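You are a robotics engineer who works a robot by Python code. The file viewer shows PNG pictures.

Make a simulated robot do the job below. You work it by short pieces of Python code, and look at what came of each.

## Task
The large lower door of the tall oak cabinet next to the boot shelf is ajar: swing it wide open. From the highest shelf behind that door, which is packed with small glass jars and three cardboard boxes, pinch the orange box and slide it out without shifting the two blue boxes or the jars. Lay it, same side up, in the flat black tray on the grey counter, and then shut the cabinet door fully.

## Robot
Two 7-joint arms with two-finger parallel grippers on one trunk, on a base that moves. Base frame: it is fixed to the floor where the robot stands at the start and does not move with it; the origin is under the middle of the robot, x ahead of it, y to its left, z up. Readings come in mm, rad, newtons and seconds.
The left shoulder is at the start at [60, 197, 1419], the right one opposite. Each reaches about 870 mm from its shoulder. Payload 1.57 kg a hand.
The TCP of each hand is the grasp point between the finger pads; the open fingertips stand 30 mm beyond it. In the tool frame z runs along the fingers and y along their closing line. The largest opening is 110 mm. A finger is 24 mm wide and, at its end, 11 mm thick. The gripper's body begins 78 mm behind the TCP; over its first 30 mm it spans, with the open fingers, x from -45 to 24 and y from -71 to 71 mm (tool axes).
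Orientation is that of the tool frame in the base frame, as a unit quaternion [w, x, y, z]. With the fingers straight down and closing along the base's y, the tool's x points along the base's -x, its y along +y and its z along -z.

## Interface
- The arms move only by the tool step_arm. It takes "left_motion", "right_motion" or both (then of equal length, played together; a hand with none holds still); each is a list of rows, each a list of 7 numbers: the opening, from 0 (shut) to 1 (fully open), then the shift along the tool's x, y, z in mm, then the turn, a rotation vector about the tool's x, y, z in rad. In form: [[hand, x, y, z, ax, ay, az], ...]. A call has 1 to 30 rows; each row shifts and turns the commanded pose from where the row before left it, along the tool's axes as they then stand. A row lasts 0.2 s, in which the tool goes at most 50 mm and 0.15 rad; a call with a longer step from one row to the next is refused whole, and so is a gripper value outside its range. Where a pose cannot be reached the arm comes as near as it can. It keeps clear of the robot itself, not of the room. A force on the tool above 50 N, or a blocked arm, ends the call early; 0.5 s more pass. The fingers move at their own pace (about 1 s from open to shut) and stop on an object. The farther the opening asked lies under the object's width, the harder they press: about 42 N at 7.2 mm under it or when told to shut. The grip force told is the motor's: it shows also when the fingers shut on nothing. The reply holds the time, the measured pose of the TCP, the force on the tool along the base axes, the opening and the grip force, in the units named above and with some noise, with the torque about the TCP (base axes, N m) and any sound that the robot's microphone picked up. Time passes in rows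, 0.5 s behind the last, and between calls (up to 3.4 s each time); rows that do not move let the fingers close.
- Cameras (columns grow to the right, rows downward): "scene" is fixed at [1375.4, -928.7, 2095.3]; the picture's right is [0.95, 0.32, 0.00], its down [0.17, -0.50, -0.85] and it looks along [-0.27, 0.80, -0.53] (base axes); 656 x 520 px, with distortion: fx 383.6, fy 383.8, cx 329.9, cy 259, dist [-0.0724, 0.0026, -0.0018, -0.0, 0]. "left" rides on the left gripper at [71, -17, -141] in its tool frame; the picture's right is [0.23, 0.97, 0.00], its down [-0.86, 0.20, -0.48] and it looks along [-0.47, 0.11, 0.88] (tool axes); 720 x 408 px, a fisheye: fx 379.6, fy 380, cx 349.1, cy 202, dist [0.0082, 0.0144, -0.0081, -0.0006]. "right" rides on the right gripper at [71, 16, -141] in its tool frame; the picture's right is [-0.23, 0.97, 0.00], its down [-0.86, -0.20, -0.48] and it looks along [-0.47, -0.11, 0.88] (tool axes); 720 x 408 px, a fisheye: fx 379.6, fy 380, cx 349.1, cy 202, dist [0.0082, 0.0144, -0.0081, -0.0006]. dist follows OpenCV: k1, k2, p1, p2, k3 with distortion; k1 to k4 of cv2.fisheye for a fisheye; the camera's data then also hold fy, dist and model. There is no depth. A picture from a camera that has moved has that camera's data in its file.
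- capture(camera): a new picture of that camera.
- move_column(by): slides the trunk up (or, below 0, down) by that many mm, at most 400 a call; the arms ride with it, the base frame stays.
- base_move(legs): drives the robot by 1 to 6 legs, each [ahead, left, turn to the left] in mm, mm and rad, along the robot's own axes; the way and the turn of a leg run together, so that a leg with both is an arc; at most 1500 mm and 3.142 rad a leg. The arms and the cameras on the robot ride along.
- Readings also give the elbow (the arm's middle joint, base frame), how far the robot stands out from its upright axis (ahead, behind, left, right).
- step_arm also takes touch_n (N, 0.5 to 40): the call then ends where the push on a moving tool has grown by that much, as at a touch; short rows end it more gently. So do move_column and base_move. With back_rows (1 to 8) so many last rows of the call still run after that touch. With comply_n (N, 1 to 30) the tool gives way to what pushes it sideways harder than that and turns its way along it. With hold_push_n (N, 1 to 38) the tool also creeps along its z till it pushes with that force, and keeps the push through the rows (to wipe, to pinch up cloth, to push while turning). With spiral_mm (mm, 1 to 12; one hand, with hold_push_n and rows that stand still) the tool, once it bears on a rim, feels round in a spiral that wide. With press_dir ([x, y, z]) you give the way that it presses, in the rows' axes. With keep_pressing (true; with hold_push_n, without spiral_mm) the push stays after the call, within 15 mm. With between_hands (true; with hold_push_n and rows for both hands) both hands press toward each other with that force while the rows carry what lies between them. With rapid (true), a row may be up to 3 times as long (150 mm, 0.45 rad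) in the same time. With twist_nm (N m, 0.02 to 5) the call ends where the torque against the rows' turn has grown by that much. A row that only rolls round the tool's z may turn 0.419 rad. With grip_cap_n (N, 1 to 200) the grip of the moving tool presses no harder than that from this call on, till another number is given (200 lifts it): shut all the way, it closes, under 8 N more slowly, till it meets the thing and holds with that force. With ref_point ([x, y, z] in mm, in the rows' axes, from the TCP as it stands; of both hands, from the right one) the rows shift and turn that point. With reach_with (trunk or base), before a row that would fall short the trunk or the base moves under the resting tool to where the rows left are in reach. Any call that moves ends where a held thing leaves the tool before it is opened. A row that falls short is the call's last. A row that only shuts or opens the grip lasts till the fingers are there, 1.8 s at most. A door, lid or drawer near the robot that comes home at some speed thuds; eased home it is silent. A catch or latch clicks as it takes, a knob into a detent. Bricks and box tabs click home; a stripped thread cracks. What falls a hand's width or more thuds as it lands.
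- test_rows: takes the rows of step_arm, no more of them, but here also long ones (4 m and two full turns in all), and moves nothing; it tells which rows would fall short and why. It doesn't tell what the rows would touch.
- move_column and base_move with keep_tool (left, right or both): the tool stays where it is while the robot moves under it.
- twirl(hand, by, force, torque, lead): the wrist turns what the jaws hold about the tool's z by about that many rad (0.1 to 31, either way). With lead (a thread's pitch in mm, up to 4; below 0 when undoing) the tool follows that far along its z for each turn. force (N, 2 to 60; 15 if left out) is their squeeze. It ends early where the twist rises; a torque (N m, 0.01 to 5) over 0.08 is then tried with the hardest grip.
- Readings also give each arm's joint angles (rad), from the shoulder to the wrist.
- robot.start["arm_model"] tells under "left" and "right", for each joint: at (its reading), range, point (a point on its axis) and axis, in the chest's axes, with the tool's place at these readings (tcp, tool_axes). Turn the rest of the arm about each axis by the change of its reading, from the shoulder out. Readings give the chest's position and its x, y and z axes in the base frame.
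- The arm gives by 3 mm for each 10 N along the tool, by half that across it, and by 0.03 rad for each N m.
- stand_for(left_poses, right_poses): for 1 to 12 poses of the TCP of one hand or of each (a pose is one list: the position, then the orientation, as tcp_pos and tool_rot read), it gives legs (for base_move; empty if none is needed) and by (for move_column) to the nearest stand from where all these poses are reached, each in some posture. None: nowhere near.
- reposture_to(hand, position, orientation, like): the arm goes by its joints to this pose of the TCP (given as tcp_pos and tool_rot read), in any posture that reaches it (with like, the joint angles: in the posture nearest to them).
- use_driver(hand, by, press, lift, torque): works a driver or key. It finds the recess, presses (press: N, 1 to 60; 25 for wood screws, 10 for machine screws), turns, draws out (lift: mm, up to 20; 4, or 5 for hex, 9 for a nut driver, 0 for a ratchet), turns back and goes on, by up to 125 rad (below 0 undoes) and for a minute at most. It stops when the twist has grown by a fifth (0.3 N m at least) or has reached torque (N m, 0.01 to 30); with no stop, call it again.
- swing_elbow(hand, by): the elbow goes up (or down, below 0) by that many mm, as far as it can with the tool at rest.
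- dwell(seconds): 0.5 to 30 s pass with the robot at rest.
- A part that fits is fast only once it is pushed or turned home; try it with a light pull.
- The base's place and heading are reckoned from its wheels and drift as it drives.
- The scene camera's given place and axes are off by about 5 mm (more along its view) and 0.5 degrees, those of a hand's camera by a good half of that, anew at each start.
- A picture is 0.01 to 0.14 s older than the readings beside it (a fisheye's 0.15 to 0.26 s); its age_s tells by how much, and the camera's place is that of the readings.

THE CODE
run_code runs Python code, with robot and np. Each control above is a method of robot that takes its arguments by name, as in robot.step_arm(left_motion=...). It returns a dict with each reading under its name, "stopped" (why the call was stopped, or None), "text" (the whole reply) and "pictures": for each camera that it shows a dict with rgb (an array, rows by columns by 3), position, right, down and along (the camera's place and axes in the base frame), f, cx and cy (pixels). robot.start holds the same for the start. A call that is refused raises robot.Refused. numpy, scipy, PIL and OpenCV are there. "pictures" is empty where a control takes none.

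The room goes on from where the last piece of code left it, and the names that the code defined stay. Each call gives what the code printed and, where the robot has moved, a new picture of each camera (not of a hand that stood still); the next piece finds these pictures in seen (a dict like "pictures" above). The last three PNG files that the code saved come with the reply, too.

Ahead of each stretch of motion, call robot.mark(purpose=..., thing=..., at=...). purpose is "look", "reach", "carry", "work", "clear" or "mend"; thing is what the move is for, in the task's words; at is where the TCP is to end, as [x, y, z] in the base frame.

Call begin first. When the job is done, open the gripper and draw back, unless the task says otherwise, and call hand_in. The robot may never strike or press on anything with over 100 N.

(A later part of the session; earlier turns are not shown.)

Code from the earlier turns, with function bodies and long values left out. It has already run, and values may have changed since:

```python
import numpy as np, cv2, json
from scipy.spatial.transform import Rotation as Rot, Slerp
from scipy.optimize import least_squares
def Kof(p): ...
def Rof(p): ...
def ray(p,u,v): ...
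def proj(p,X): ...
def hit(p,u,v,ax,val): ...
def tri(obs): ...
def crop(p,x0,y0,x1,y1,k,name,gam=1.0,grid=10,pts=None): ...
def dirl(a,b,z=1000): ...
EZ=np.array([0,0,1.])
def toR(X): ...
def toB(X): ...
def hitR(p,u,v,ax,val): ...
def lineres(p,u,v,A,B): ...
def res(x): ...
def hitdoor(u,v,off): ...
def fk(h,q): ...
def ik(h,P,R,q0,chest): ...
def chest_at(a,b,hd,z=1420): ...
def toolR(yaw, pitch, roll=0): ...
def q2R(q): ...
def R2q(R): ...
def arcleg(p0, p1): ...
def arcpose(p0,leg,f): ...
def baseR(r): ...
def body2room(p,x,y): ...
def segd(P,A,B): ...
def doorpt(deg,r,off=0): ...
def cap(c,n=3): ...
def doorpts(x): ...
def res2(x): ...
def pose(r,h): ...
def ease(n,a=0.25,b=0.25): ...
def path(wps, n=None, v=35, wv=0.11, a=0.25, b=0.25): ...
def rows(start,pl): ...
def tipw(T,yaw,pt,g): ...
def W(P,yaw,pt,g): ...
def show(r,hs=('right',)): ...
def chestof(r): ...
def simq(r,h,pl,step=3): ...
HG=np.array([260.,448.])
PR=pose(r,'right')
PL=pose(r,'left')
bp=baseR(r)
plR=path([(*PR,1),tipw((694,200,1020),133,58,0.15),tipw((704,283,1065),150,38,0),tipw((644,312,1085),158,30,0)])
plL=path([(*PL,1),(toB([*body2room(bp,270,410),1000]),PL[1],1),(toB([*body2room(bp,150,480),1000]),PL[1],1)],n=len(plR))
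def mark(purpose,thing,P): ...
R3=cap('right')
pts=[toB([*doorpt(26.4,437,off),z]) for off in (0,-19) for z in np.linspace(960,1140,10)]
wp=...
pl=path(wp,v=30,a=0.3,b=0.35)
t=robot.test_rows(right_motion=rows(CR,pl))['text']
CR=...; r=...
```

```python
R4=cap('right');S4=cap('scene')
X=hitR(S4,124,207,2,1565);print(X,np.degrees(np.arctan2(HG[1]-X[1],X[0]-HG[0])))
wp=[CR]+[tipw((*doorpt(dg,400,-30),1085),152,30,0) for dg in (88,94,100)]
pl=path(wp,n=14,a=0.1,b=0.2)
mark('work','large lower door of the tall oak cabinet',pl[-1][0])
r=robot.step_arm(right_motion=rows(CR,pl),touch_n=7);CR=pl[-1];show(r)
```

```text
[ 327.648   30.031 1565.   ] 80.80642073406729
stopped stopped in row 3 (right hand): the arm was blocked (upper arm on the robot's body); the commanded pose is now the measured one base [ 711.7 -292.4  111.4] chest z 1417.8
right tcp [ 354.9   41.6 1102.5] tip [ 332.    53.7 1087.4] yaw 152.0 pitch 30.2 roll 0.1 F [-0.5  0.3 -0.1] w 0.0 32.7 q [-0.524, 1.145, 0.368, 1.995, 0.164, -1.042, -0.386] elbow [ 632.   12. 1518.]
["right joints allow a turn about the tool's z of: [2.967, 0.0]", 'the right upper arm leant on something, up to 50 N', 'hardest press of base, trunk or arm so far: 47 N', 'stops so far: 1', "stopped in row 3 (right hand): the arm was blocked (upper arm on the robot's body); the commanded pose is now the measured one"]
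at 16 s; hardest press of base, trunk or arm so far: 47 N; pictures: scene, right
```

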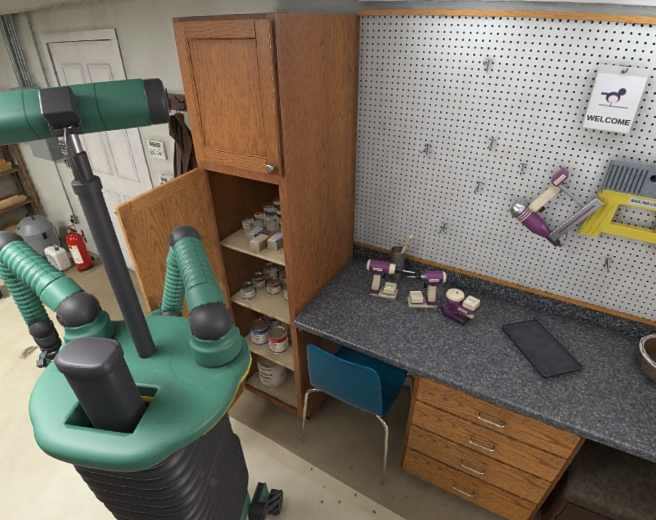

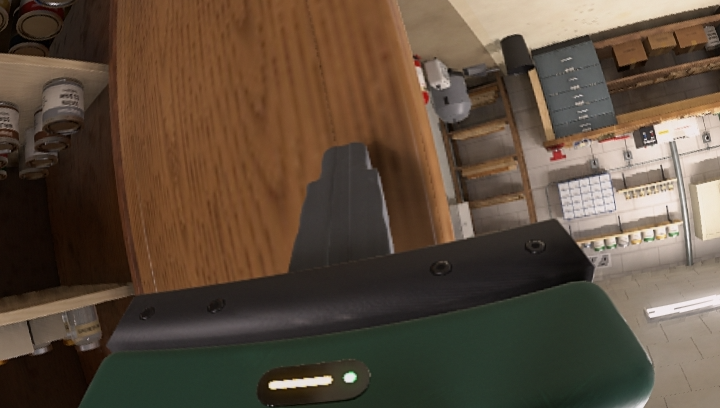

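```python
CR=(*pose(r,'right'),0)
old=path([CR]+[tipw((*doorpt(dg,400,-30),1085),152,30,0) for dg in (88,94,100)],n=8)
print('old:',robot.test_rows(right_motion=rows(CR,old))['text'])
wp=[CR,tipw((*doorpt(85,399,-30),1087),168,30,0),tipw((*doorpt(89,395,-27),1087),182,30,0),tipw((*doorpt(99,392,-26),1087),196,30,0)]
pl=path(wp,n=16);simq(r,'right',pl,2)
print('new:',robot.test_rows(right_motion=rows(CR,pl))['text'])
S5=cap('scene',6);crop(S5,215,195,295,270,13,'a.png',0.7,grid=5)
```

```text
old: every row is in reach
0 tip [ 332.   54. 1087.] [-0.54  1.12  0.34  2.04  0.14 -1.07 -0.34] 0.0 elb [ 615.   10. 1520.] wr [ 542.  -54. 1225.]
2 tip [ 331.   53. 1087.] [-0.55  1.11  0.28  2.04  0.03 -1.04 -0.28] 0.0 elb [ 615.    7. 1525.] wr [ 547.  -40. 1224.]
4 tip [ 327.   53. 1087.] [-0.53  1.1   0.22  2.02 -0.16 -0.99 -0.21] 0.0 elb [ 620.   12. 1527.] wr [ 554.  -15. 1224.]
6 tip [ 322.   53. 1087.] [-0.51  1.1   0.17  1.98 -0.38 -0.93 -0.13] 0.0 elb [ 626.   20. 1527.] wr [ 555.   14. 1223.]
8 tip [ 307.   53. 1087.] [-0.49  1.11  0.15  1.88 -0.6  -0.86 -0.03] 0.0 elb [ 628.   26. 1522.] wr [ 543.   43. 1223.]
10 tip [ 284.   54. 1087.] [-0.48  1.14  0.13  1.74 -0.84 -0.79  0.13] 0.0 elb [ 628.   30. 1512.] wr [ 520.   73. 1223.]
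12 tip [ 252.   55. 1087.] [-0.51  1.21  0.1   1.53 -1.1  -0.75  0.36] 0.0 elb [ 619.   28. 1494.] wr [ 483.  102. 1223.]
14 tip [ 229.   57. 1087.] [-0.54  1.26  0.06  1.36 -1.26 -0.75  0.54] 0.0 elb [ 611.   23. 1476.] wr [ 457.  119. 1223.]
15 tip [ 224.   57. 1087.] [-0.55  1.27  0.05  1.33 -1.29 -0.76  0.57] 0.0 elb [ 609.   21. 1473.] wr [ 452.  122. 1223.]
new: every row is in reach
at 16 s; hardest press of base, trunk or arm so far: 47 N; pictures: scene, a.png
```

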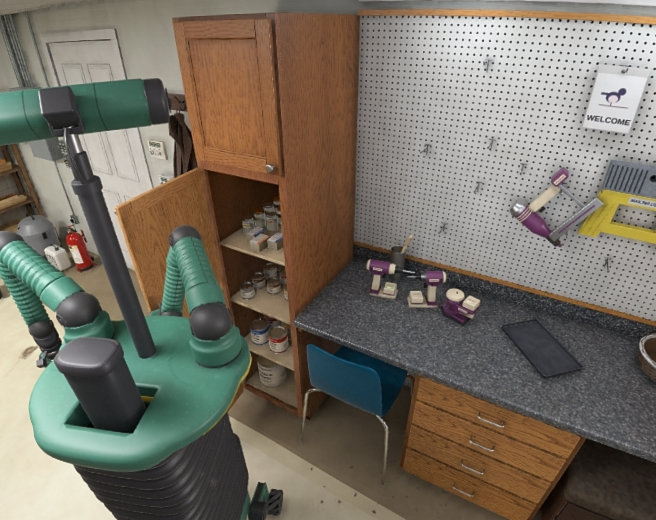

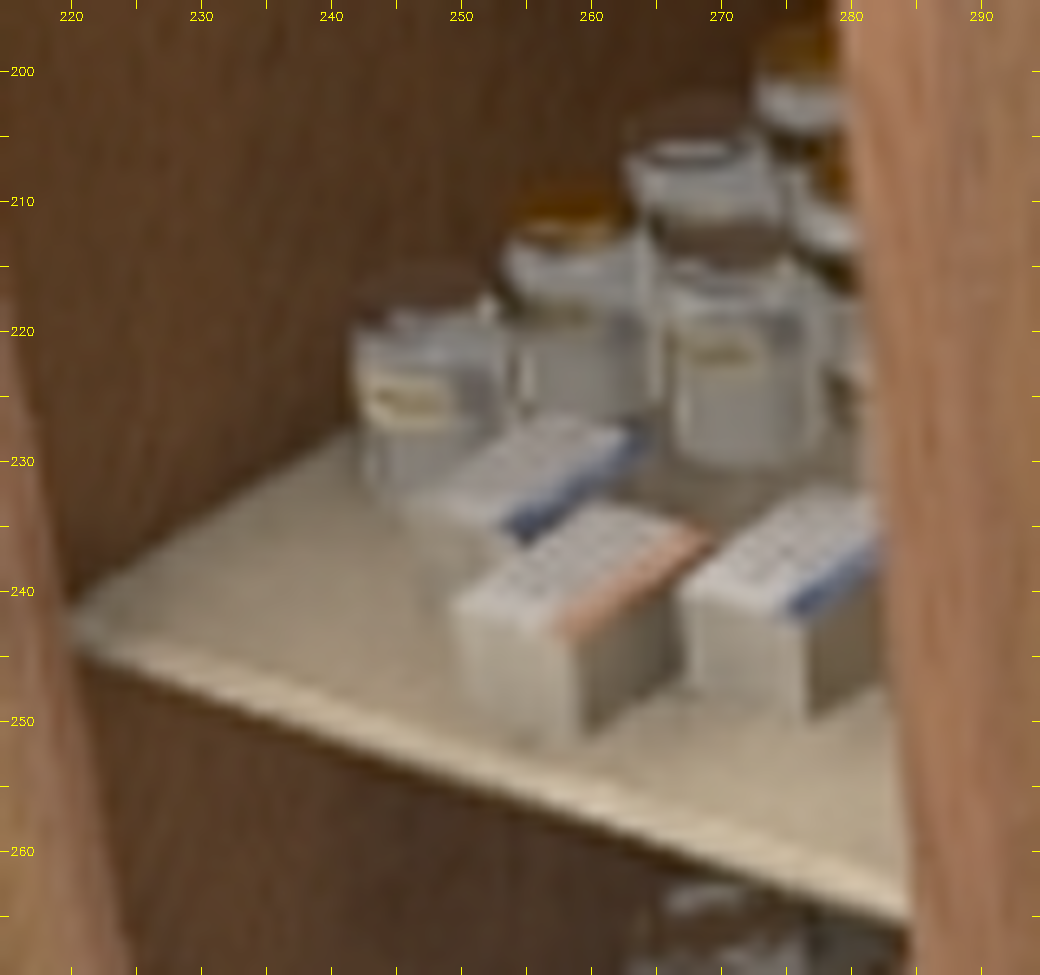

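```python
mark('mend','large lower door of the tall oak cabinet',CR[0])
r=robot.swing_elbow(hand='right',by=-14);show(r)
```

```text
stopped None base [ 711.7 -292.4  111.4] chest z 1417.0
right tcp [ 355.4   41.7 1102.4] tip [ 332.5   53.8 1087.3] yaw 152.0 pitch 30.3 roll 0.1 F [ 0.  -0.7  0.1] w 0.0 32.6 q [-0.431, 1.18, 0.468, 1.998, 0.161, -1.056, -0.494] elbow [ 645.   33. 1506.]
['hardest press of base, trunk or arm so far: 47 N', 'stops so far: 1']
at 17 s; hardest press of base, trunk or arm so far: 47 N; pictures: scene
```

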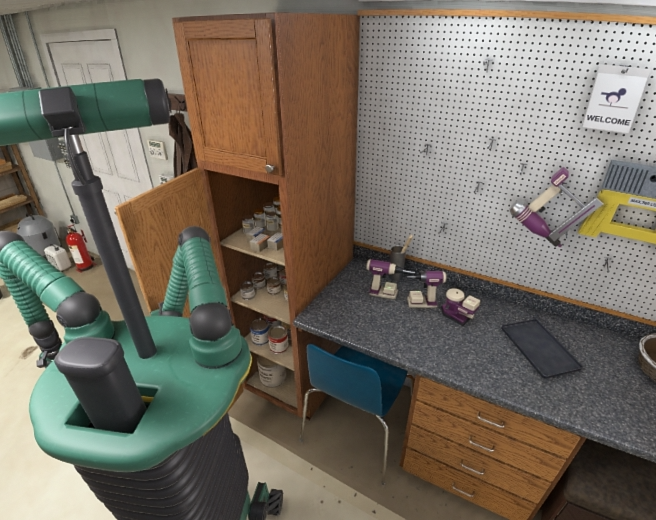

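```python
bp=baseR(r);P,R=pose(r,'right');tip=toR(P+30*R[:,2])[:2]
dl=np.radians(9);rel=np.array([[np.cos(dl),-np.sin(dl)],[np.sin(dl),np.cos(dl)]])@(tip-bp[:2])
ST2=(*(doorpt(99,398,-28)-rel),bp[2]+9);leg=arcleg(bp,ST2);print(ST2,leg)
mark('work','large lower door of the tall oak cabinet',tipw((*doorpt(99,398,-28),1087),161,30,0)[0])
r=robot.base_move(legs=[leg],touch_n=8);show(r,('right','left'))
```

```text
(np.float64(654.0767987264505), np.float64(-232.14666619138592), np.float64(120.39893817912954)) [79.47611352763488, 25.54423855429433, 0.15707963267948966]
stopped None base [ 653.2 -235.1  120. ] chest z 1418.9
right tcp [ 252.2   42.4 1101.7] tip [ 227.7   50.8 1086.6] yaw 160.9 pitch 30.2 roll 0.1 F [-0.4  0.3  0. ] w 0.0 32.9 q [-0.431, 1.18, 0.468, 1.998, 0.161, -1.056, -0.494] elbow [ 542.   76. 1506.]
left tcp [ 164.4 -345.1 1001.4] tip [ 164.4 -345.1  971.4] yaw 120.1 pitch 90.0 roll 0.0 F [-1.  -0.3  0.1] w 110.0 0.0 q [1.211, 0.995, -0.054, 2.224, -0.524, -0.093, -0.717] elbow [ 175. -328. 1556.]
['hardest press of base, trunk or arm so far: 47 N', 'stops so far: 1']
at 23 s; hardest press of base, trunk or arm so far: 47 N; pictures: scene, right, left
```

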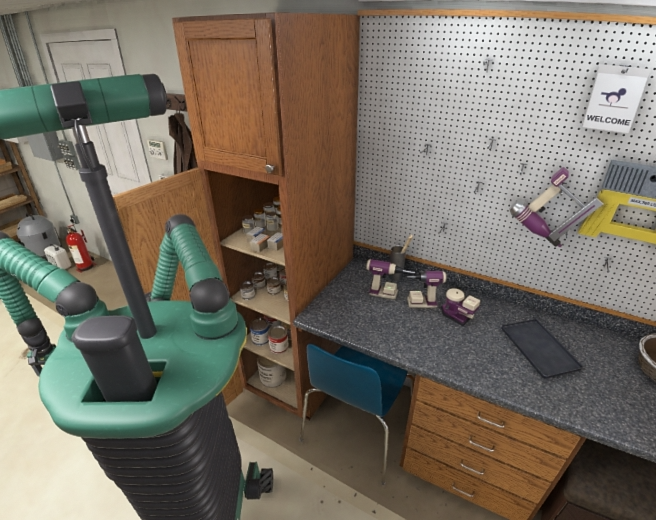

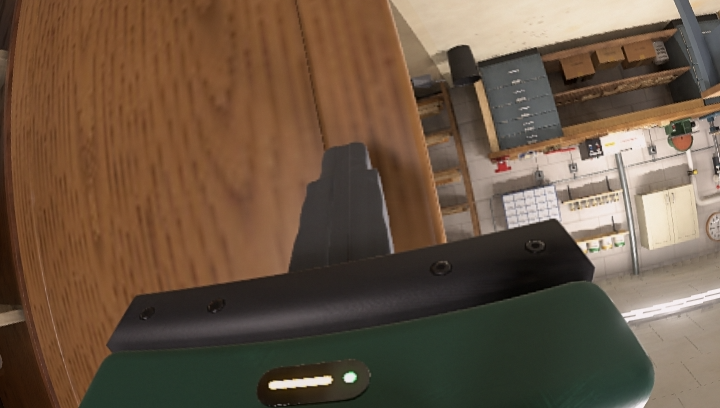

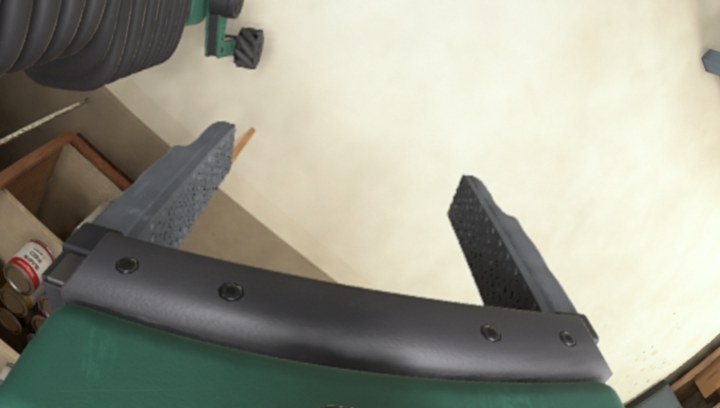

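```python
R6=cap('right');L6=cap('left')
crop(R4,0,260,170,380,7,'a.png',0.6)
# shelf front edge: line seen by scene and by the right hand camera
def rs(x):
    A=toB([300,x[0],x[1]]);B=toB([650,x[0],x[1]])
    return [lineres(S5,222,243.3,A,B),lineres(S5,283,262.5,A,B),lineres(R4,0,326,A,B),lineres(R4,140,294,A,B)]
o3=least_squares(rs,[492,1178]);print(o3.x,o3.fun)
zs=o3.x[1]
for n,(u,v) in dict(oFR=(259.5,251.6),b2FR=(276.7,249.8)).items(): print(n,hitR(S5,u,v,2,zs))
b=hitR(S5,259.5,251.6,2,zs)[1];top=hitR(S5,258.7,243.9,1,b);print('top',top)
for n,(u,v) in dict(oFL=(249,240.7),oFR=(258.7,243.9),oBR=(269.5,235.7),oBL=(260,233.2),b2FL=(266.5,239.7),b2FR=(276.3,242.3),b1FL=(245.5,233.3),b1FR=(255,236),b1BR=(265,228.5)).items(): print(n,hitR(S5,u,v,2,top[2]).round(1))
CR=(*pose(r,'right'),0)
wp=[CR,W((315,110,1125),145,33,0.1),W((420,260,1220),110,41,0.5),W((472,385,1285),90,45,0.75)]
pl=path(wp);simq(r,'right',pl,2)
```

```text
[ 510.393 1164.398] [-0.061  0.055  0.265 -0.285]
oFR [ 476.427  536.066 1164.398]
b2FR [ 538.536  589.092 1164.398]
top [ 476.832  536.066 1206.515]
oFL [ 417.1  538.5 1206.5]
oFR [ 476.8  536.1 1206.5]
oBR [ 473.5  625.8 1206.5]
oBL [ 416.8  624.4 1206.5]
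b2FL [ 484.7  586.4 1206.5]
b2FR [ 540.6  588.2 1206.5]
b1FL [ 354.3  589.3 1206.5]
b1FR [ 413.1  589.5 1206.5]
b1BR [ 408.2  676.7 1206.5]
0 tip [ 232.   55. 1088.] [-0.44  1.16  0.43  2.05  0.15 -1.1  -0.44] 0.0 elb [ 523.   73. 1513.] wr [ 453.  -25. 1225.]
2 tip [ 255.   80. 1094.] [-0.47  1.1   0.37  2.11  0.22 -1.11 -0.36] 0.0 elb [ 525.   64. 1530.] wr [ 466.  -20. 1235.]
4 tip [ 294.  124. 1109.] [-0.47  1.    0.32  2.19  0.36 -1.11 -0.28] 0.0 elb [ 535.   59. 1557.] wr [ 482.   -7. 1257.]
6 tip [ 335.  174. 1133.] [-0.46  0.86  0.27  2.25  0.53 -1.01 -0.23] 0.0 elb [ 555.   51. 1593.] wr [ 488.   13. 1292.]
8 tip [ 373.  223. 1164.] [-0.45  0.71  0.2   2.26  0.72 -0.85 -0.26] 0.0 elb [ 581.   39. 1630.] wr [ 488.   42. 1333.]
10 tip [ 407.  273. 1196.] [-0.44  0.6   0.11  2.22  0.95 -0.68 -0.39] 0.0 elb [ 605.   29. 1655.] wr [ 483.   81. 1374.]
12 tip [ 437.  326. 1224.] [-0.4   0.54  0.02  2.11  1.23 -0.55 -0.63] 0.0 elb [ 622.   29. 1667.] wr [ 480.  129. 1409.]
14 tip [ 459.  374. 1248.] [-0.33  0.53  0.    1.98  1.55 -0.52 -0.95] 0.0 elb [ 633.   40. 1668.] wr [ 476.  178. 1438.]
16 tip [ 470.  401. 1261.] [-0.26  0.55  0.02  1.88  1.73 -0.54 -1.13] 0.0 elb [ 638.   50. 1666.] wr [ 473.  208. 1454.]
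17 tip [ 472.  406. 1264.] [-0.25  0.55  0.02  1.86  1.76 -0.55 -1.17] 0.0 elb [ 639.   53. 1665.] wr [ 472.  213. 1457.]
at 23 s; hardest press of base, trunk or arm so far: 47 N; pictures: a.png
```

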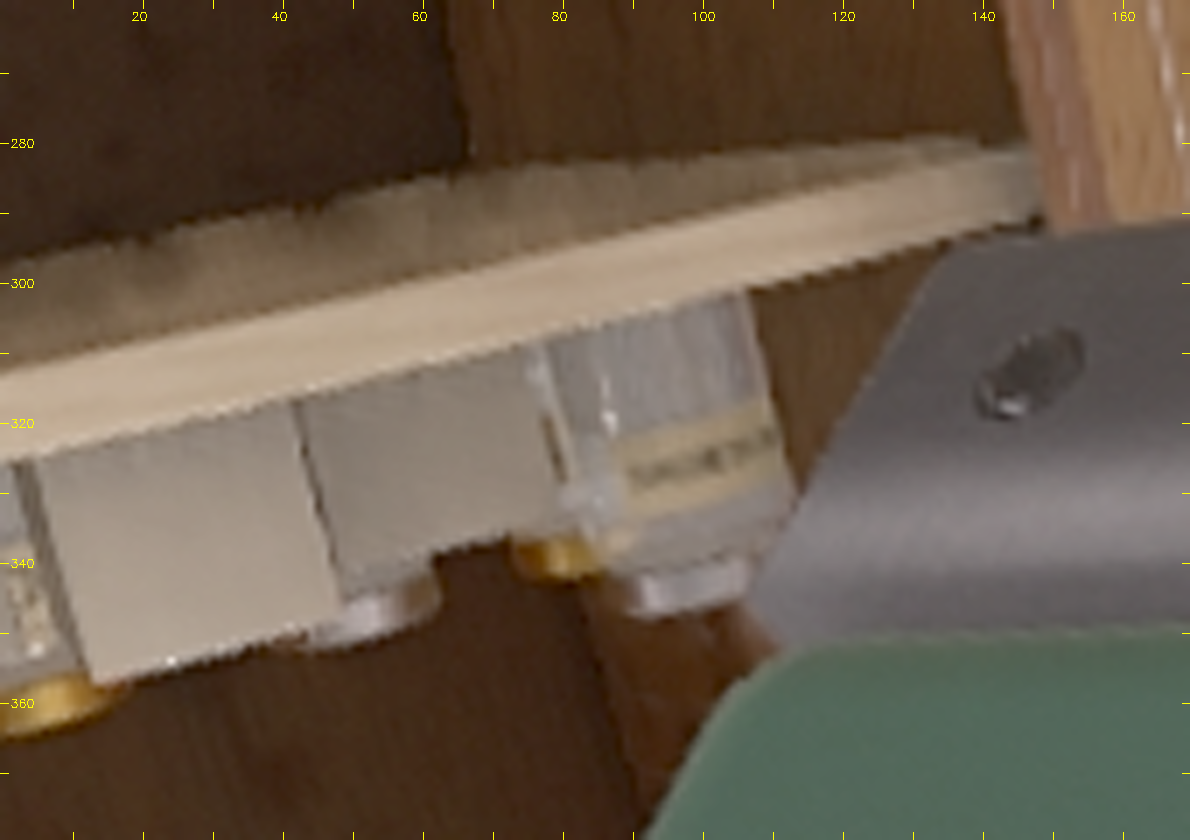

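```python
print([toR(tri(ob)[0]) for ob in ([(S5,258.7,243.9),(R4,13,357.3)],[(S5,249,240.7),(R4,49,348)])])
def ik2(h,P,R,q,chest,wts=np.ones(7)):
    cp,cR=chest; Pc=cR.T@(P-cp);Rc=cR.T@R;q=q.copy()
    def e(q):
        p,r_,_=fk(h,q);return np.r_[(Pc-p)/1000,Rot.from_matrix(Rc@r_.T).as_rotvec()]
    for _ in range(8):
        e0=e(q);J=np.array([(e0-e(q+1e-5*np.eye(7)[i]))/1e-5 for i in range(7)]).T
        Wi=np.diag(1/wts);q=q+Wi@J.T@np.linalg.solve(J@Wi@J.T+1e-6*np.eye(6),e0)
    return q,1000*np.linalg.norm(e(q)),fk(h,q)[2]@cR.T+cp
def sim2(q,ch,h,pl,step=3,wts=np.ones(7)):
    q=np.array(q,float)
    for i,(p,R,g) in enumerate(pl):
        q,e,pts=ik2(h,p,R,q,ch,wts)
        if step and (i%step==0 or i==len(pl)-1 or e>1): print(i,'tip',toR(p+30*R[:,2]).round(),q.round(2),round(e,1),'elb',toR(pts[3]).round(),'wr',toR(pts[5]).round())
    return q
ch=chest_at(711.7,-292.4,111.4,1418);ch=(np.array([645.0,-410.0,1418.1]),np.array([[-0.1966, 0.9805, -0.0023], [-0.9805, -0.1966, -0.0021], [-0.0025, 0.0018, 1.0]]).T)
print(sim2([-0.52,1.042,-0.005,1.958,0.026,0.138,0.492],ch,'right',plR,0),'real 0.192 -0.194')
plB=path([plR[-1]]+[tipw((*doorpt(dg,400,-30),1085),np.interp(dg,[26,45,82],[160,162,152]),30,0) for dg in (27,34,42,50,58,66,74,82)],v=30,a=0.3,b=0.35)
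print(sim2([0.192,1.145,-0.194,1.836,-1.189,-1.141,0.257],ch,'right',plB,0),'real -0.503 0.36')
def wristw(Wr,yaw,pt,g):
    R=toolR(yaw,pt);return (toB(Wr)+243*R[:,2],R,g)
wp=[CR,wristw((505,50,1250),148,33,0.1),wristw((500,160,1350),115,41,0.5),W((450,400,1275),90,45,0.8)]
pl=path(wp);sim2(r['right_joint angles'],chestof(r),'right',pl,2)
```

```text
[array([ 485.055,  528.783, 1210.544]), array([ 428.96 ,  529.163, 1211.544])]
[ 0.217  1.141 -0.19   1.837 -1.21  -1.15   0.254] real 0.192 -0.194
[-0.465  1.149  0.393  2.075  0.121 -1.118 -0.398] real -0.503 0.36
0 tip [ 231.   56. 1087.] [-0.41  1.17  0.46  2.05  0.13 -1.1  -0.47] 0.0 elb [ 527.   81. 1508.] wr [ 453.  -23. 1224.]
2 tip [ 251.   82. 1088.] [-0.36  1.15  0.45  2.09  0.12 -1.11 -0.45] 0.0 elb [ 537.   93. 1515.] wr [ 468.   -7. 1228.]
4 tip [ 284.  130. 1094.] [-0.26  1.1   0.42  2.15  0.11 -1.1  -0.41] 0.0 elb [ 559.  111. 1529.] wr [ 491.   25. 1238.]
6 tip [ 321.  187. 1105.] [-0.17  1.03  0.39  2.19  0.14 -1.05 -0.38] 0.0 elb [ 585.  125. 1550.] wr [ 509.   60. 1256.]
8 tip [ 358.  249. 1123.] [-0.09  0.93  0.37  2.2   0.25 -0.94 -0.36] 0.0 elb [ 611.  128. 1579.] wr [ 516.   96. 1284.]
10 tip [ 392.  308. 1148.] [-0.05  0.81  0.34  2.15  0.45 -0.78 -0.39] 0.0 elb [ 629.  118. 1608.] wr [ 512.  133. 1320.]
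12 tip [ 418.  356. 1177.] [-0.1   0.72  0.26  2.05  0.78 -0.62 -0.52] 0.0 elb [ 633.   98. 1629.] wr [ 496.  167. 1358.]
14 tip [ 437.  393. 1213.] [-0.19  0.66  0.13  1.92  1.26 -0.52 -0.81] 0.0 elb [ 629.   78. 1643.] wr [ 475.  198. 1400.]
16 tip [ 447.  414. 1242.] [-0.19  0.64  0.12  1.8   1.63 -0.56 -1.1 ] 0.0 elb [ 631.   74. 1647.] wr [ 458.  219. 1433.]
18 tip [ 450.  421. 1254.] [-0.18  0.64  0.14  1.74  1.75 -0.61 -1.2 ] 0.0 elb [ 634.   76. 1647.] wr [ 450.  228. 1447.]
at 23 s; hardest press of base, trunk or arm so far: 47 N; pictures: none, as the robot has not moved
```

```python
wp=[CR,wristw((505,50,1250),148,33,0.1),wristw((500,160,1350),115,41,0.5),W((455,410,1270),90,45,0.78)]
pl=path(wp,v=40,wv=0.12)
mark('reach','orange box',pl[-1][0])
r=robot.step_arm(right_motion=rows(CR,pl));CR=pl[-1];show(r)
R7=cap('right',4);S7=cap('scene',4)
crop(R7,220,60,500,270,4,'a.png',0.7)
```

```text
stopped None base [ 653.2 -235.1  120. ] chest z 1415.3
right tcp [ 455.1  410.7 1268.6] tip [ 455.2  431.9 1247.4] yaw 90.0 pitch 45.1 roll -0.0 F [ 0.1 -0.1  0. ] w 84.5 0.1 q [-0.15, 0.682, 0.18, 1.686, 1.752, -0.644, -1.232] elbow [ 648.   87. 1636.]
["right joints allow a turn about the tool's z of: [4.538, -1.745]", 'hardest press of base, trunk or arm so far: 47 N', 'stops so far: 1']
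at 27 s; hardest press of base, trunk or arm so far: 47 N; pictures: scene, right, a.png
```

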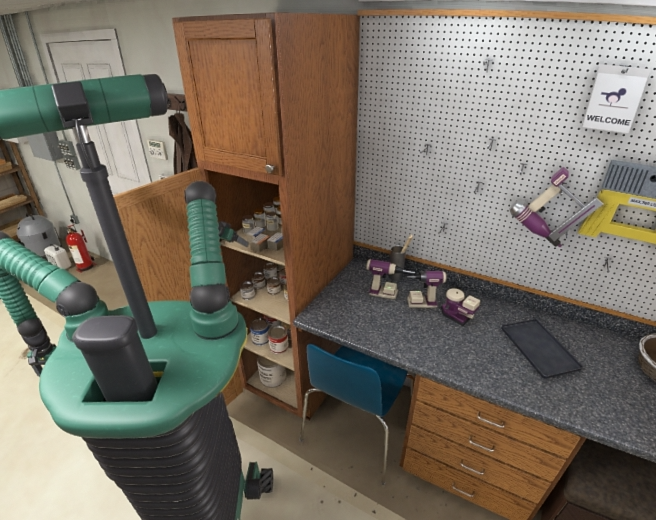

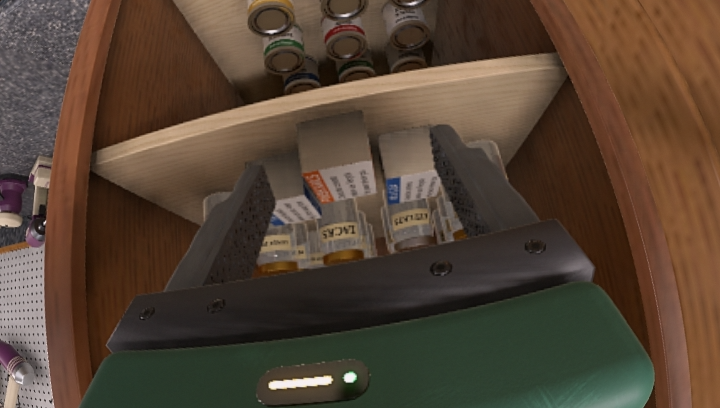

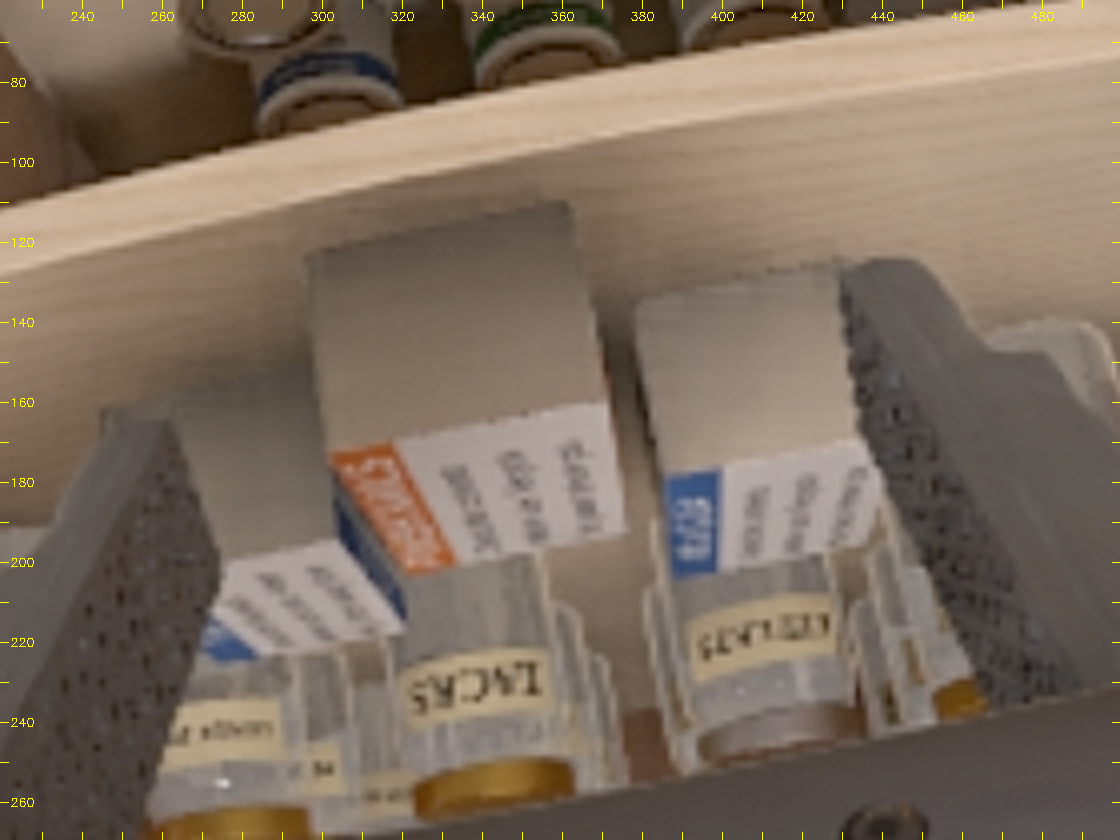

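```python
def boxc(x):
    a,b,z,yw,w,l,h=x[:7];ex=np.array([np.cos(yw),np.sin(yw),0]);ey=np.array([-np.sin(yw),np.cos(yw),0]);o_=np.array([a,b,z])
    return {n1+n2+n3:toB(o_+sx*w/2*ex+sy*l*ey+sz*h*EZ) for n1,sy in (('F',0),('B',1)) for n2,sx in (('L',-1),('R',1)) for n3,sz in (('b',0),('t',1))}
obsO=[(R7,'FRb',296,123.3,1),(R7,'FLb',361.5,109.5,1),(R7,'FRt',301.7,172.7,1),(R7,'FLt',371.5,160,1),(R7,'BRt',321,203,1),(R7,'BLt',376.3,192.5,1),
      (R4,'FRt',13,357.3,.7),(R4,'FLt',49,348,.7),(S5,'FRt',258.7,243.9,.7),(S5,'FLt',249,240.7,.7),(S5,'BRt',269.5,235.7,.7),(S5,'FRb',259.5,251.6,.7)]
def fitbox(obs,x0):
    def f(x):
        c=boxc(x);return np.concatenate([(proj(p,c[n])-[u,v])*w for p,n,u,v,w in obs])
    o=least_squares(f,x0);print(o.x,'yaw',np.degrees(o.x[3]),o.fun.round(1));return o.x
xo=fitbox(obsO,[455,530,1165,0,58,88,45])
fitbox(obsO[:8],xo)
zt=xo[2]+xo[6]
for n,(u,v) in dict(b1FR=(385.3,178.3),b1FL=(435.3,169.3),b1BR=(387,204),b2FL=(303,194.3),b2BL=(320.5,217)).items(): print(n,hitR(R7,u,v,2,zt).round(1))
for n,(u,v) in dict(b1FRb=(378,134),e1=(221,127.5),e2=(360,94),e3=(499,73.5),e4=(95,166),e5=(560,68)).items(): print(n,hitR(R7,u,v,2,xo[2]).round(1))
# finger tips in the picture, as a check of the camera's mounting
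P,R=pose(r,'right');wd=r['right_gripper_width']
ft=[P+R@[sx*12,sy*wd/2,30] for sx in (-1,1) for sy in (-1,1)]
crop(R7,220,90,480,240,5,'a.png',0.7,pts=proj(R7,ft+list(boxc(xo).values())))
```

```text
[ 470.915  517.096 1168.37    -0.061   52.714   81.933   42.59 ] yaw -3.486869636641925 [ 0.7 -0.5  1.1  0.4  1.  -0.4  1.  -1.   0.3 -0.2 -0.1  0.2 -4.1  3.5 -4.8  3.3  0.5  1.5  1.3  1.7  0.9  2.2  0.5  1.6]
[ 471.151  518.617 1167.381   -0.062   53.066   82.35    42.908] yaw -3.526595091366906 [ 0.6 -0.6  1.   0.3  0.9 -0.5  1.  -1.   0.2 -0.3 -0.1  0.1 -4.4  3.  -5.   2.8]
b1FR [ 438.4  565.9 1211. ]
b1FL [ 394.6  568.7 1211. ]
b1BR [ 442.3  646.3 1211. ]
b2FL [ 510.7  563.2 1211. ]
b2BL [ 514.6  645.2 1211. ]
b1FRb [ 436.8  566.1 1168.4]
e1 [ 552.5  493.3 1168.4]
e2 [ 443.5  495.3 1168.4]
e3 [ 335.9  502.4 1168.4]
e4 [ 684.5  489.9 1168.4]
e5 [ 279.9  506.9 1168.4]
at 27 s; hardest press of base, trunk or arm so far: 47 N; pictures: a.png
```

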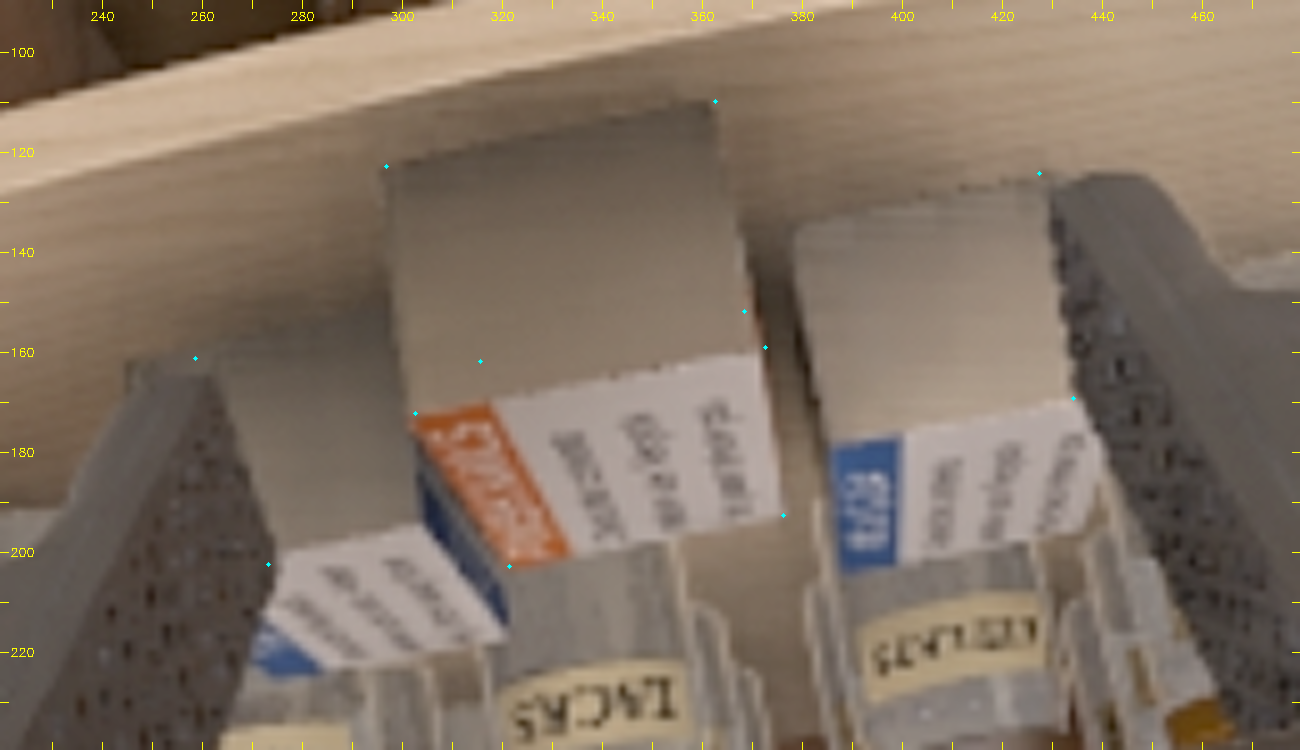

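```python
def boxP(x,fw,up,side=0):
    yw=x[3];return np.array(x[:3])+fw*np.array([-np.sin(yw),np.cos(yw),0])+side*np.array([np.cos(yw),np.sin(yw),0])+up*EZ
pl=path([CR,W(boxP(xo,-42,58),87,45,0.78)],v=22,a=0.3,b=0.4)
mark('reach','orange box',pl[-1][0])
r=robot.step_arm(right_motion=rows(CR,pl));CR=pl[-1];show(r)
R8=cap('right',4)
crop(R8,220,80,480,260,5,'a.png',0.7,pts=proj(R8,list(boxc(xo).values())))
```

```text
stopped None base [ 653.2 -235.1  120. ] chest z 1415.3
right tcp [ 468.5  477.4 1227.6] tip [ 469.7  498.5 1206.3] yaw 87.0 pitch 45.2 roll -0.0 F [-0.4  0.3 -0.7] w 84.5 0.0 q [-0.075, 0.883, 0.161, 1.456, 1.765, -0.614, -1.306] elbow [ 639.  129. 1584.]
["right joints allow a turn about the tool's z of: [4.887, -1.571]", 'hardest press of base, trunk or arm so far: 47 N', 'stops so far: 1']
at 29 s; hardest press of base, trunk or arm so far: 47 N; pictures: scene, right, a.png
```

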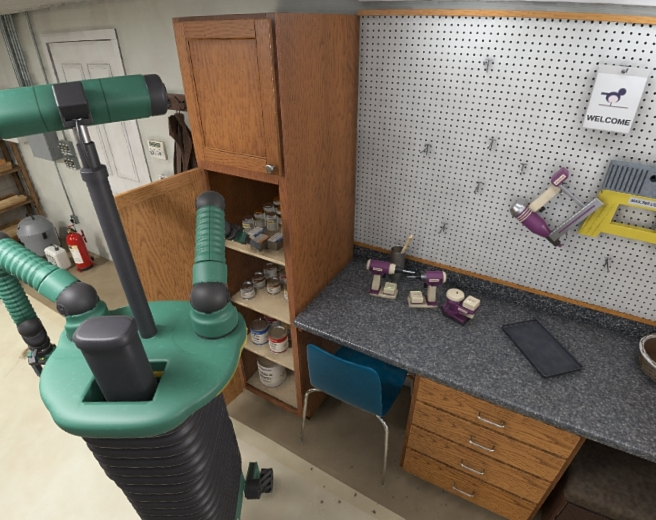

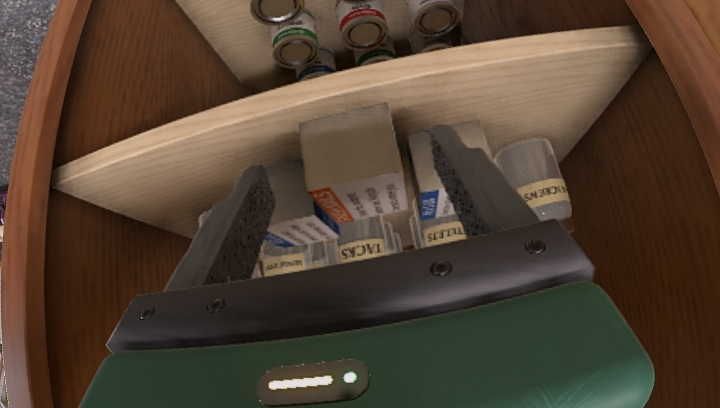

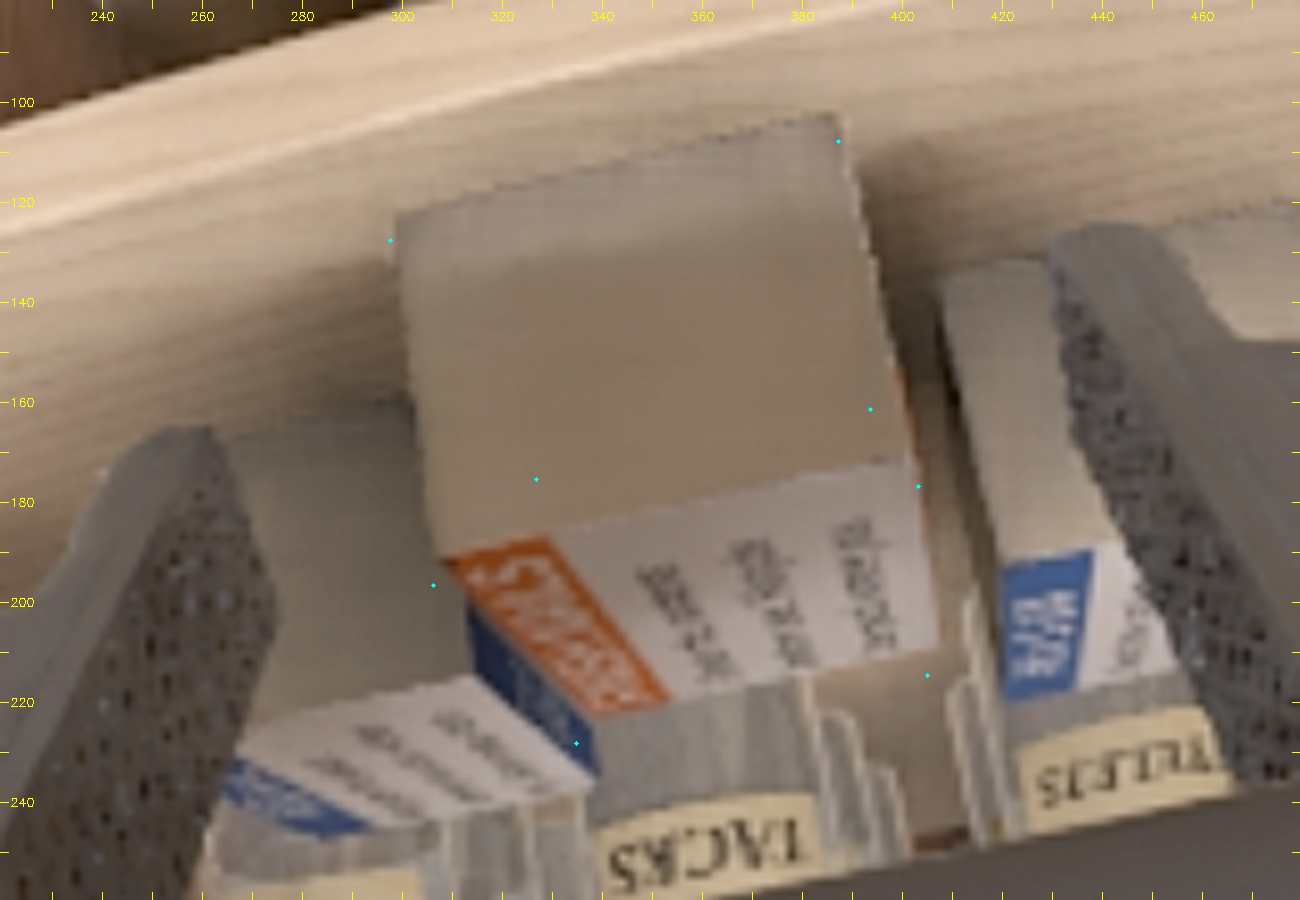

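```python
obs8=[(R8,'FRb',298.5,122.7,1),(R8,'FLb',387,102,1),(R8,'FRt',307,191.5,1),(R8,'FLt',401.5,171,1),(R8,'BRt',337.5,223.3,1),(R8,'BLt',407,209,1)]
x2=fitbox(obsO[:6]+obs8,xo)
# with a free small turn of the camera and a small pose error between the two views
def rotcam(p,rv,dp=0):
    q=dict(p);M=Rof(p)@Rot.from_rotvec(rv).as_matrix();q['right'],q['down'],q['along']=M.T;q['position']=p['position']+dp;return q
def f(x):
    c=boxc(x);A=rotcam(R7,x[7:10]);B=rotcam(R8,x[7:10]+x[13:16],x[10:13])
    return np.r_[np.concatenate([(proj(A,c[n])-[u,v])/.5 for p,n,u,v,w in obsO[:6]]+[(proj(B,c[n])-[u,v])/.5 for p,n,u,v,w in obs8]),x[7:10]/0.005,x[10:13]/0.6,x[13:16]/0.002]
o4=least_squares(f,np.r_[x2,np.zeros(9)]);print(o4.x,np.degrees(o4.x[3]),o4.fun.round(1));print('sd',np.sqrt(np.diag(np.linalg.inv(o4.jac.T@o4.jac)))[:7])
for nm,ob in dict(b1FRt=[(R7,385.3,178.3),(R8,420,192.5)],b1FRb=[(R7,378,134),(R8,408,134)],b2FLt=[(R7,303,194.3),(R8,314,214.3)],shelfR=[(R7,92,169),(R8,54,187)]).items():
    X,e=tri(ob);print(nm,toR(X),e)
for i in range(4):
    p=robot.capture(camera='right')['pictures']['right'];print(p['position'],p['along'])
S8=cap('scene',6);P,R=pose(r,'right')
crop(S8,215,205,295,270,13,'a.png',0.6,grid=5,pts=proj(S8,[P+R@[sx*12,sy*wd/2,30] for sx in (-1,1) for sy in (-1,1)]+[v for k,v in boxc(x2).items() if k[2]=='t']))
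```

```text
[ 477.385  563.167 1138.718   -0.042   63.906   97.76    52.524] yaw -2.4247651367841043 [-0.7 -2.2  1.  -2.4 -0.3 -0.2  1.4 -1.6  1.  -0.1  1.9 -0.3  0.4  1.5 -1.5  2.3  0.4  0.3 -0.3  1.  -0.8 -0.  -1.5  0.3]
[ 472.852  528.933 1158.687   -0.039   55.295   83.551   45.562    0.007    0.001   -0.002    0.768    0.488    1.174   -0.004   -0.002    0.001] -2.2541904312894028 [-0.5 -0.8 -0.4 -0.3 -0.2  0.7 -0.4 -1.2  1.3 -0.1  1.1  0.   0.4  0.1 -1.2  1.   0.2 -0.3  1.6  0.3 -1.2 -0.1 -0.5  0.3  1.3  0.3 -0.5  1.3  0.8  2.  -1.9
 -1.2  0.3]
sd [1.422 4.773 3.149 0.006 1.187 2.159 1.015]
b1FRt [ 437.03   595.446 1199.47 ] [array([ 1.4, -1.4]), array([-1.8,  1.7])]
b1FRb [ 436.042  561.915 1168.589] [array([ 0.4, -2.1]), array([-0.5,  2.6])]
b2FLt [ 528.981  640.855 1183.519] [array([0.4, 0.1]), array([-0.6, -0.3])]
shelfR [ 705.781  505.384 1158.62 ] [array([-0.3, -1.5]), array([0.4, 1.7])]
[ 494.5  247.1 1277.3] [ 0.321  0.9   -0.296]
[ 494.5  247.1 1277.3] [ 0.321  0.9   -0.296]
[ 494.5  247.1 1277.3] [ 0.321  0.9   -0.296]
[ 494.5  247.1 1277.3] [ 0.321  0.9   -0.296]
at 29 s; hardest press of base, trunk or arm so far: 47 N; pictures: a.png
```

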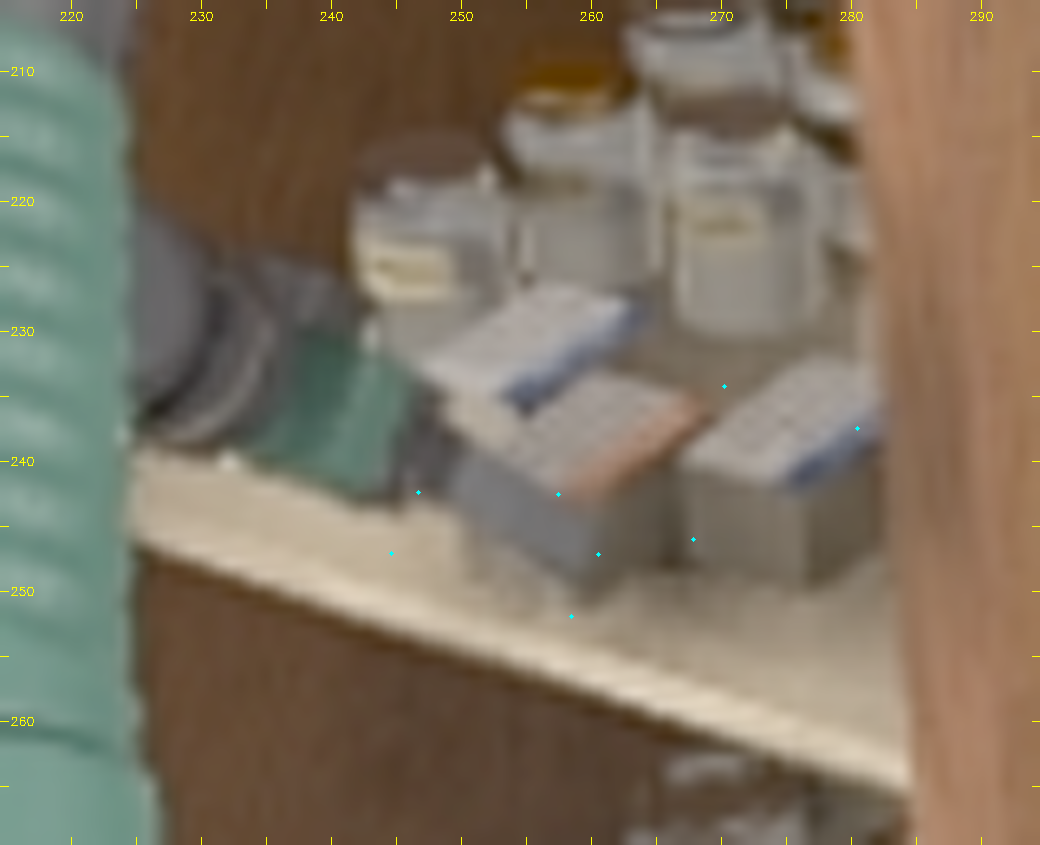

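```python
obsS=[('FRt',258.7,243.9),('FLt',249,240.7),('BRt',269.5,235.7),('BLt',260,233.2),('FRb',259.5,251.6)]
for off in ([0,-1.3],[-1.2,-1.6],[-.5,-.7]):
    def f(x):
        c=boxc(x);A=rotcam(R7,x[7:10]+x[13:16],x[10:13]);B=rotcam(R8,x[7:10])
        return np.r_[np.concatenate([(proj(A,c[n])-[u,v])/.5 for p,n,u,v,w in obsO[:6]]+[(proj(B,c[n])-[u,v])/.5 for p,n,u,v,w in obs8]+[(proj(S5,c[n])+off+x[16:18]-[u,v])/.4 for n,u,v in obsS]),x[7:10]/0.005,x[10:13]/1.2,x[13:16]/0.004,x[16:18]/0.6]
    o4=least_squares(f,np.r_[xo,np.zeros(11)]);print(o4.x,np.degrees(o4.x[3]),o4.cost);print('  sd',np.sqrt(np.diag(np.linalg.inv(o4.jac.T@o4.jac)))[:7])
x3=o4.x.copy();B=rotcam(R8,x3[7:10]);zt=x3[2]+x3[6]
for n,(u,v) in dict(b1FR=(420,192.5),b1BR=(420.7,219.7),b2FL=(314,214.3),b2BL=(339.5,235)).items(): print(n,hitR(B,u,v,2,zt).round(1))
print({k:toR(v).round(1) for k,v in boxc(x3).items() if k[2]=='t'})
ft=[P+R@[sx*12,sy*wd/2,30] for sx in (-1,1) for sy in (-1,1)]
print(proj(B,ft),proj(R8,ft))
```

```text
[ 469.778  519.937 1163.715   -0.032   53.088   81.223   43.602   -0.001    0.006   -0.003   -0.004   -0.2     -1.772    0.006    0.004   -0.003   -1.347
   -1.469] -1.8517929903391124 19.31577286922904
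  sd [0.955 2.542 1.869 0.006 0.681 1.331 0.626]
[ 470.496  523.106 1161.604   -0.033   53.924   82.207   44.317   -0.       0.004   -0.003   -0.127   -0.5     -1.533    0.005    0.004   -0.003   -0.824
   -1.193] -1.903706230201575 14.592276756906712
  sd [0.969 2.565 1.892 0.006 0.687 1.339 0.633]
[ 469.959  521.47  1163.052   -0.032   53.469   81.953   43.901   -0.002    0.006   -0.003   -0.034   -0.375   -1.697    0.006    0.004   -0.003   -1.146
   -1.949] -1.8490093580414584 20.433402454377116
  sd [0.961 2.554 1.876 0.006 0.684 1.339 0.629]
b1FR [ 435.   568.7 1207. ]
b1BR [ 436.5  649.7 1207. ]
b2FL [ 506.7  566.6 1207. ]
b2BL [ 507.4  644.  1207. ]
{'FLt': array([ 443.2,  522.3, 1207. ]), 'FRt': array([ 496.7,  520.6, 1207. ]), 'BLt': array([ 445.9,  604.2, 1207. ]), 'BRt': array([ 499.3,  602.5, 1207. ])}
[[271.072 203.474]
 [433.695 170.231]
 [256.3   161.77 ]
 [427.081 124.798]] [[273.285 204.292]
 [435.795 170.52 ]
 [258.38  162.652]
 [429.008 125.091]]
at 29 s; hardest press of base, trunk or arm so far: 47 N; pictures: none, as the robot has not moved
```

```python
xb=np.array([470.5,523,1162,-0.035,54,82,44.3])
CR=(*pose(r,'right'),0.78)
pl=path([CR,W(boxP(xb,7,38),88,45,0.78)],n=9,a=0.2,b=0.4)
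mark('reach','orange box',pl[-1][0])
r=robot.step_arm(right_motion=rows(CR,pl),touch_n=4);CR=pl[-1];show(r);print(toR(CR[0]))
R9=cap('right',4);S9=cap('scene',6)
crop(R9,220,100,480,280,5,'a.png',0.7,pts=proj(rotcam(R9,x3[7:10]),list(boxc(x3).values())))
crop(S9,215,205,295,270,13,'b.png',0.6,grid=5)
```

```text
stopped None base [ 653.2 -235.1  120. ] chest z 1417.0
right tcp [ 472.4  528.4 1199.4] tip [ 473.2  549.6 1178.2] yaw 88.0 pitch 45.0 roll -0.2 F [-0.8  0.3  0.3] w 84.5 0.0 q [-0.007, 1.047, 0.185, 1.227, 1.792, -0.588, -1.45] elbow [ 645.  161. 1541.]
["right joints allow a turn about the tool's z of: [5.061, -1.571]", 'hardest press of base, trunk or arm so far: 47 N', 'stops so far: 1']
[ 470.745  529.996 1200.   ]
at 32 s; hardest press of base, trunk or arm so far: 47 N; pictures: scene, right, a.png, b.png
```

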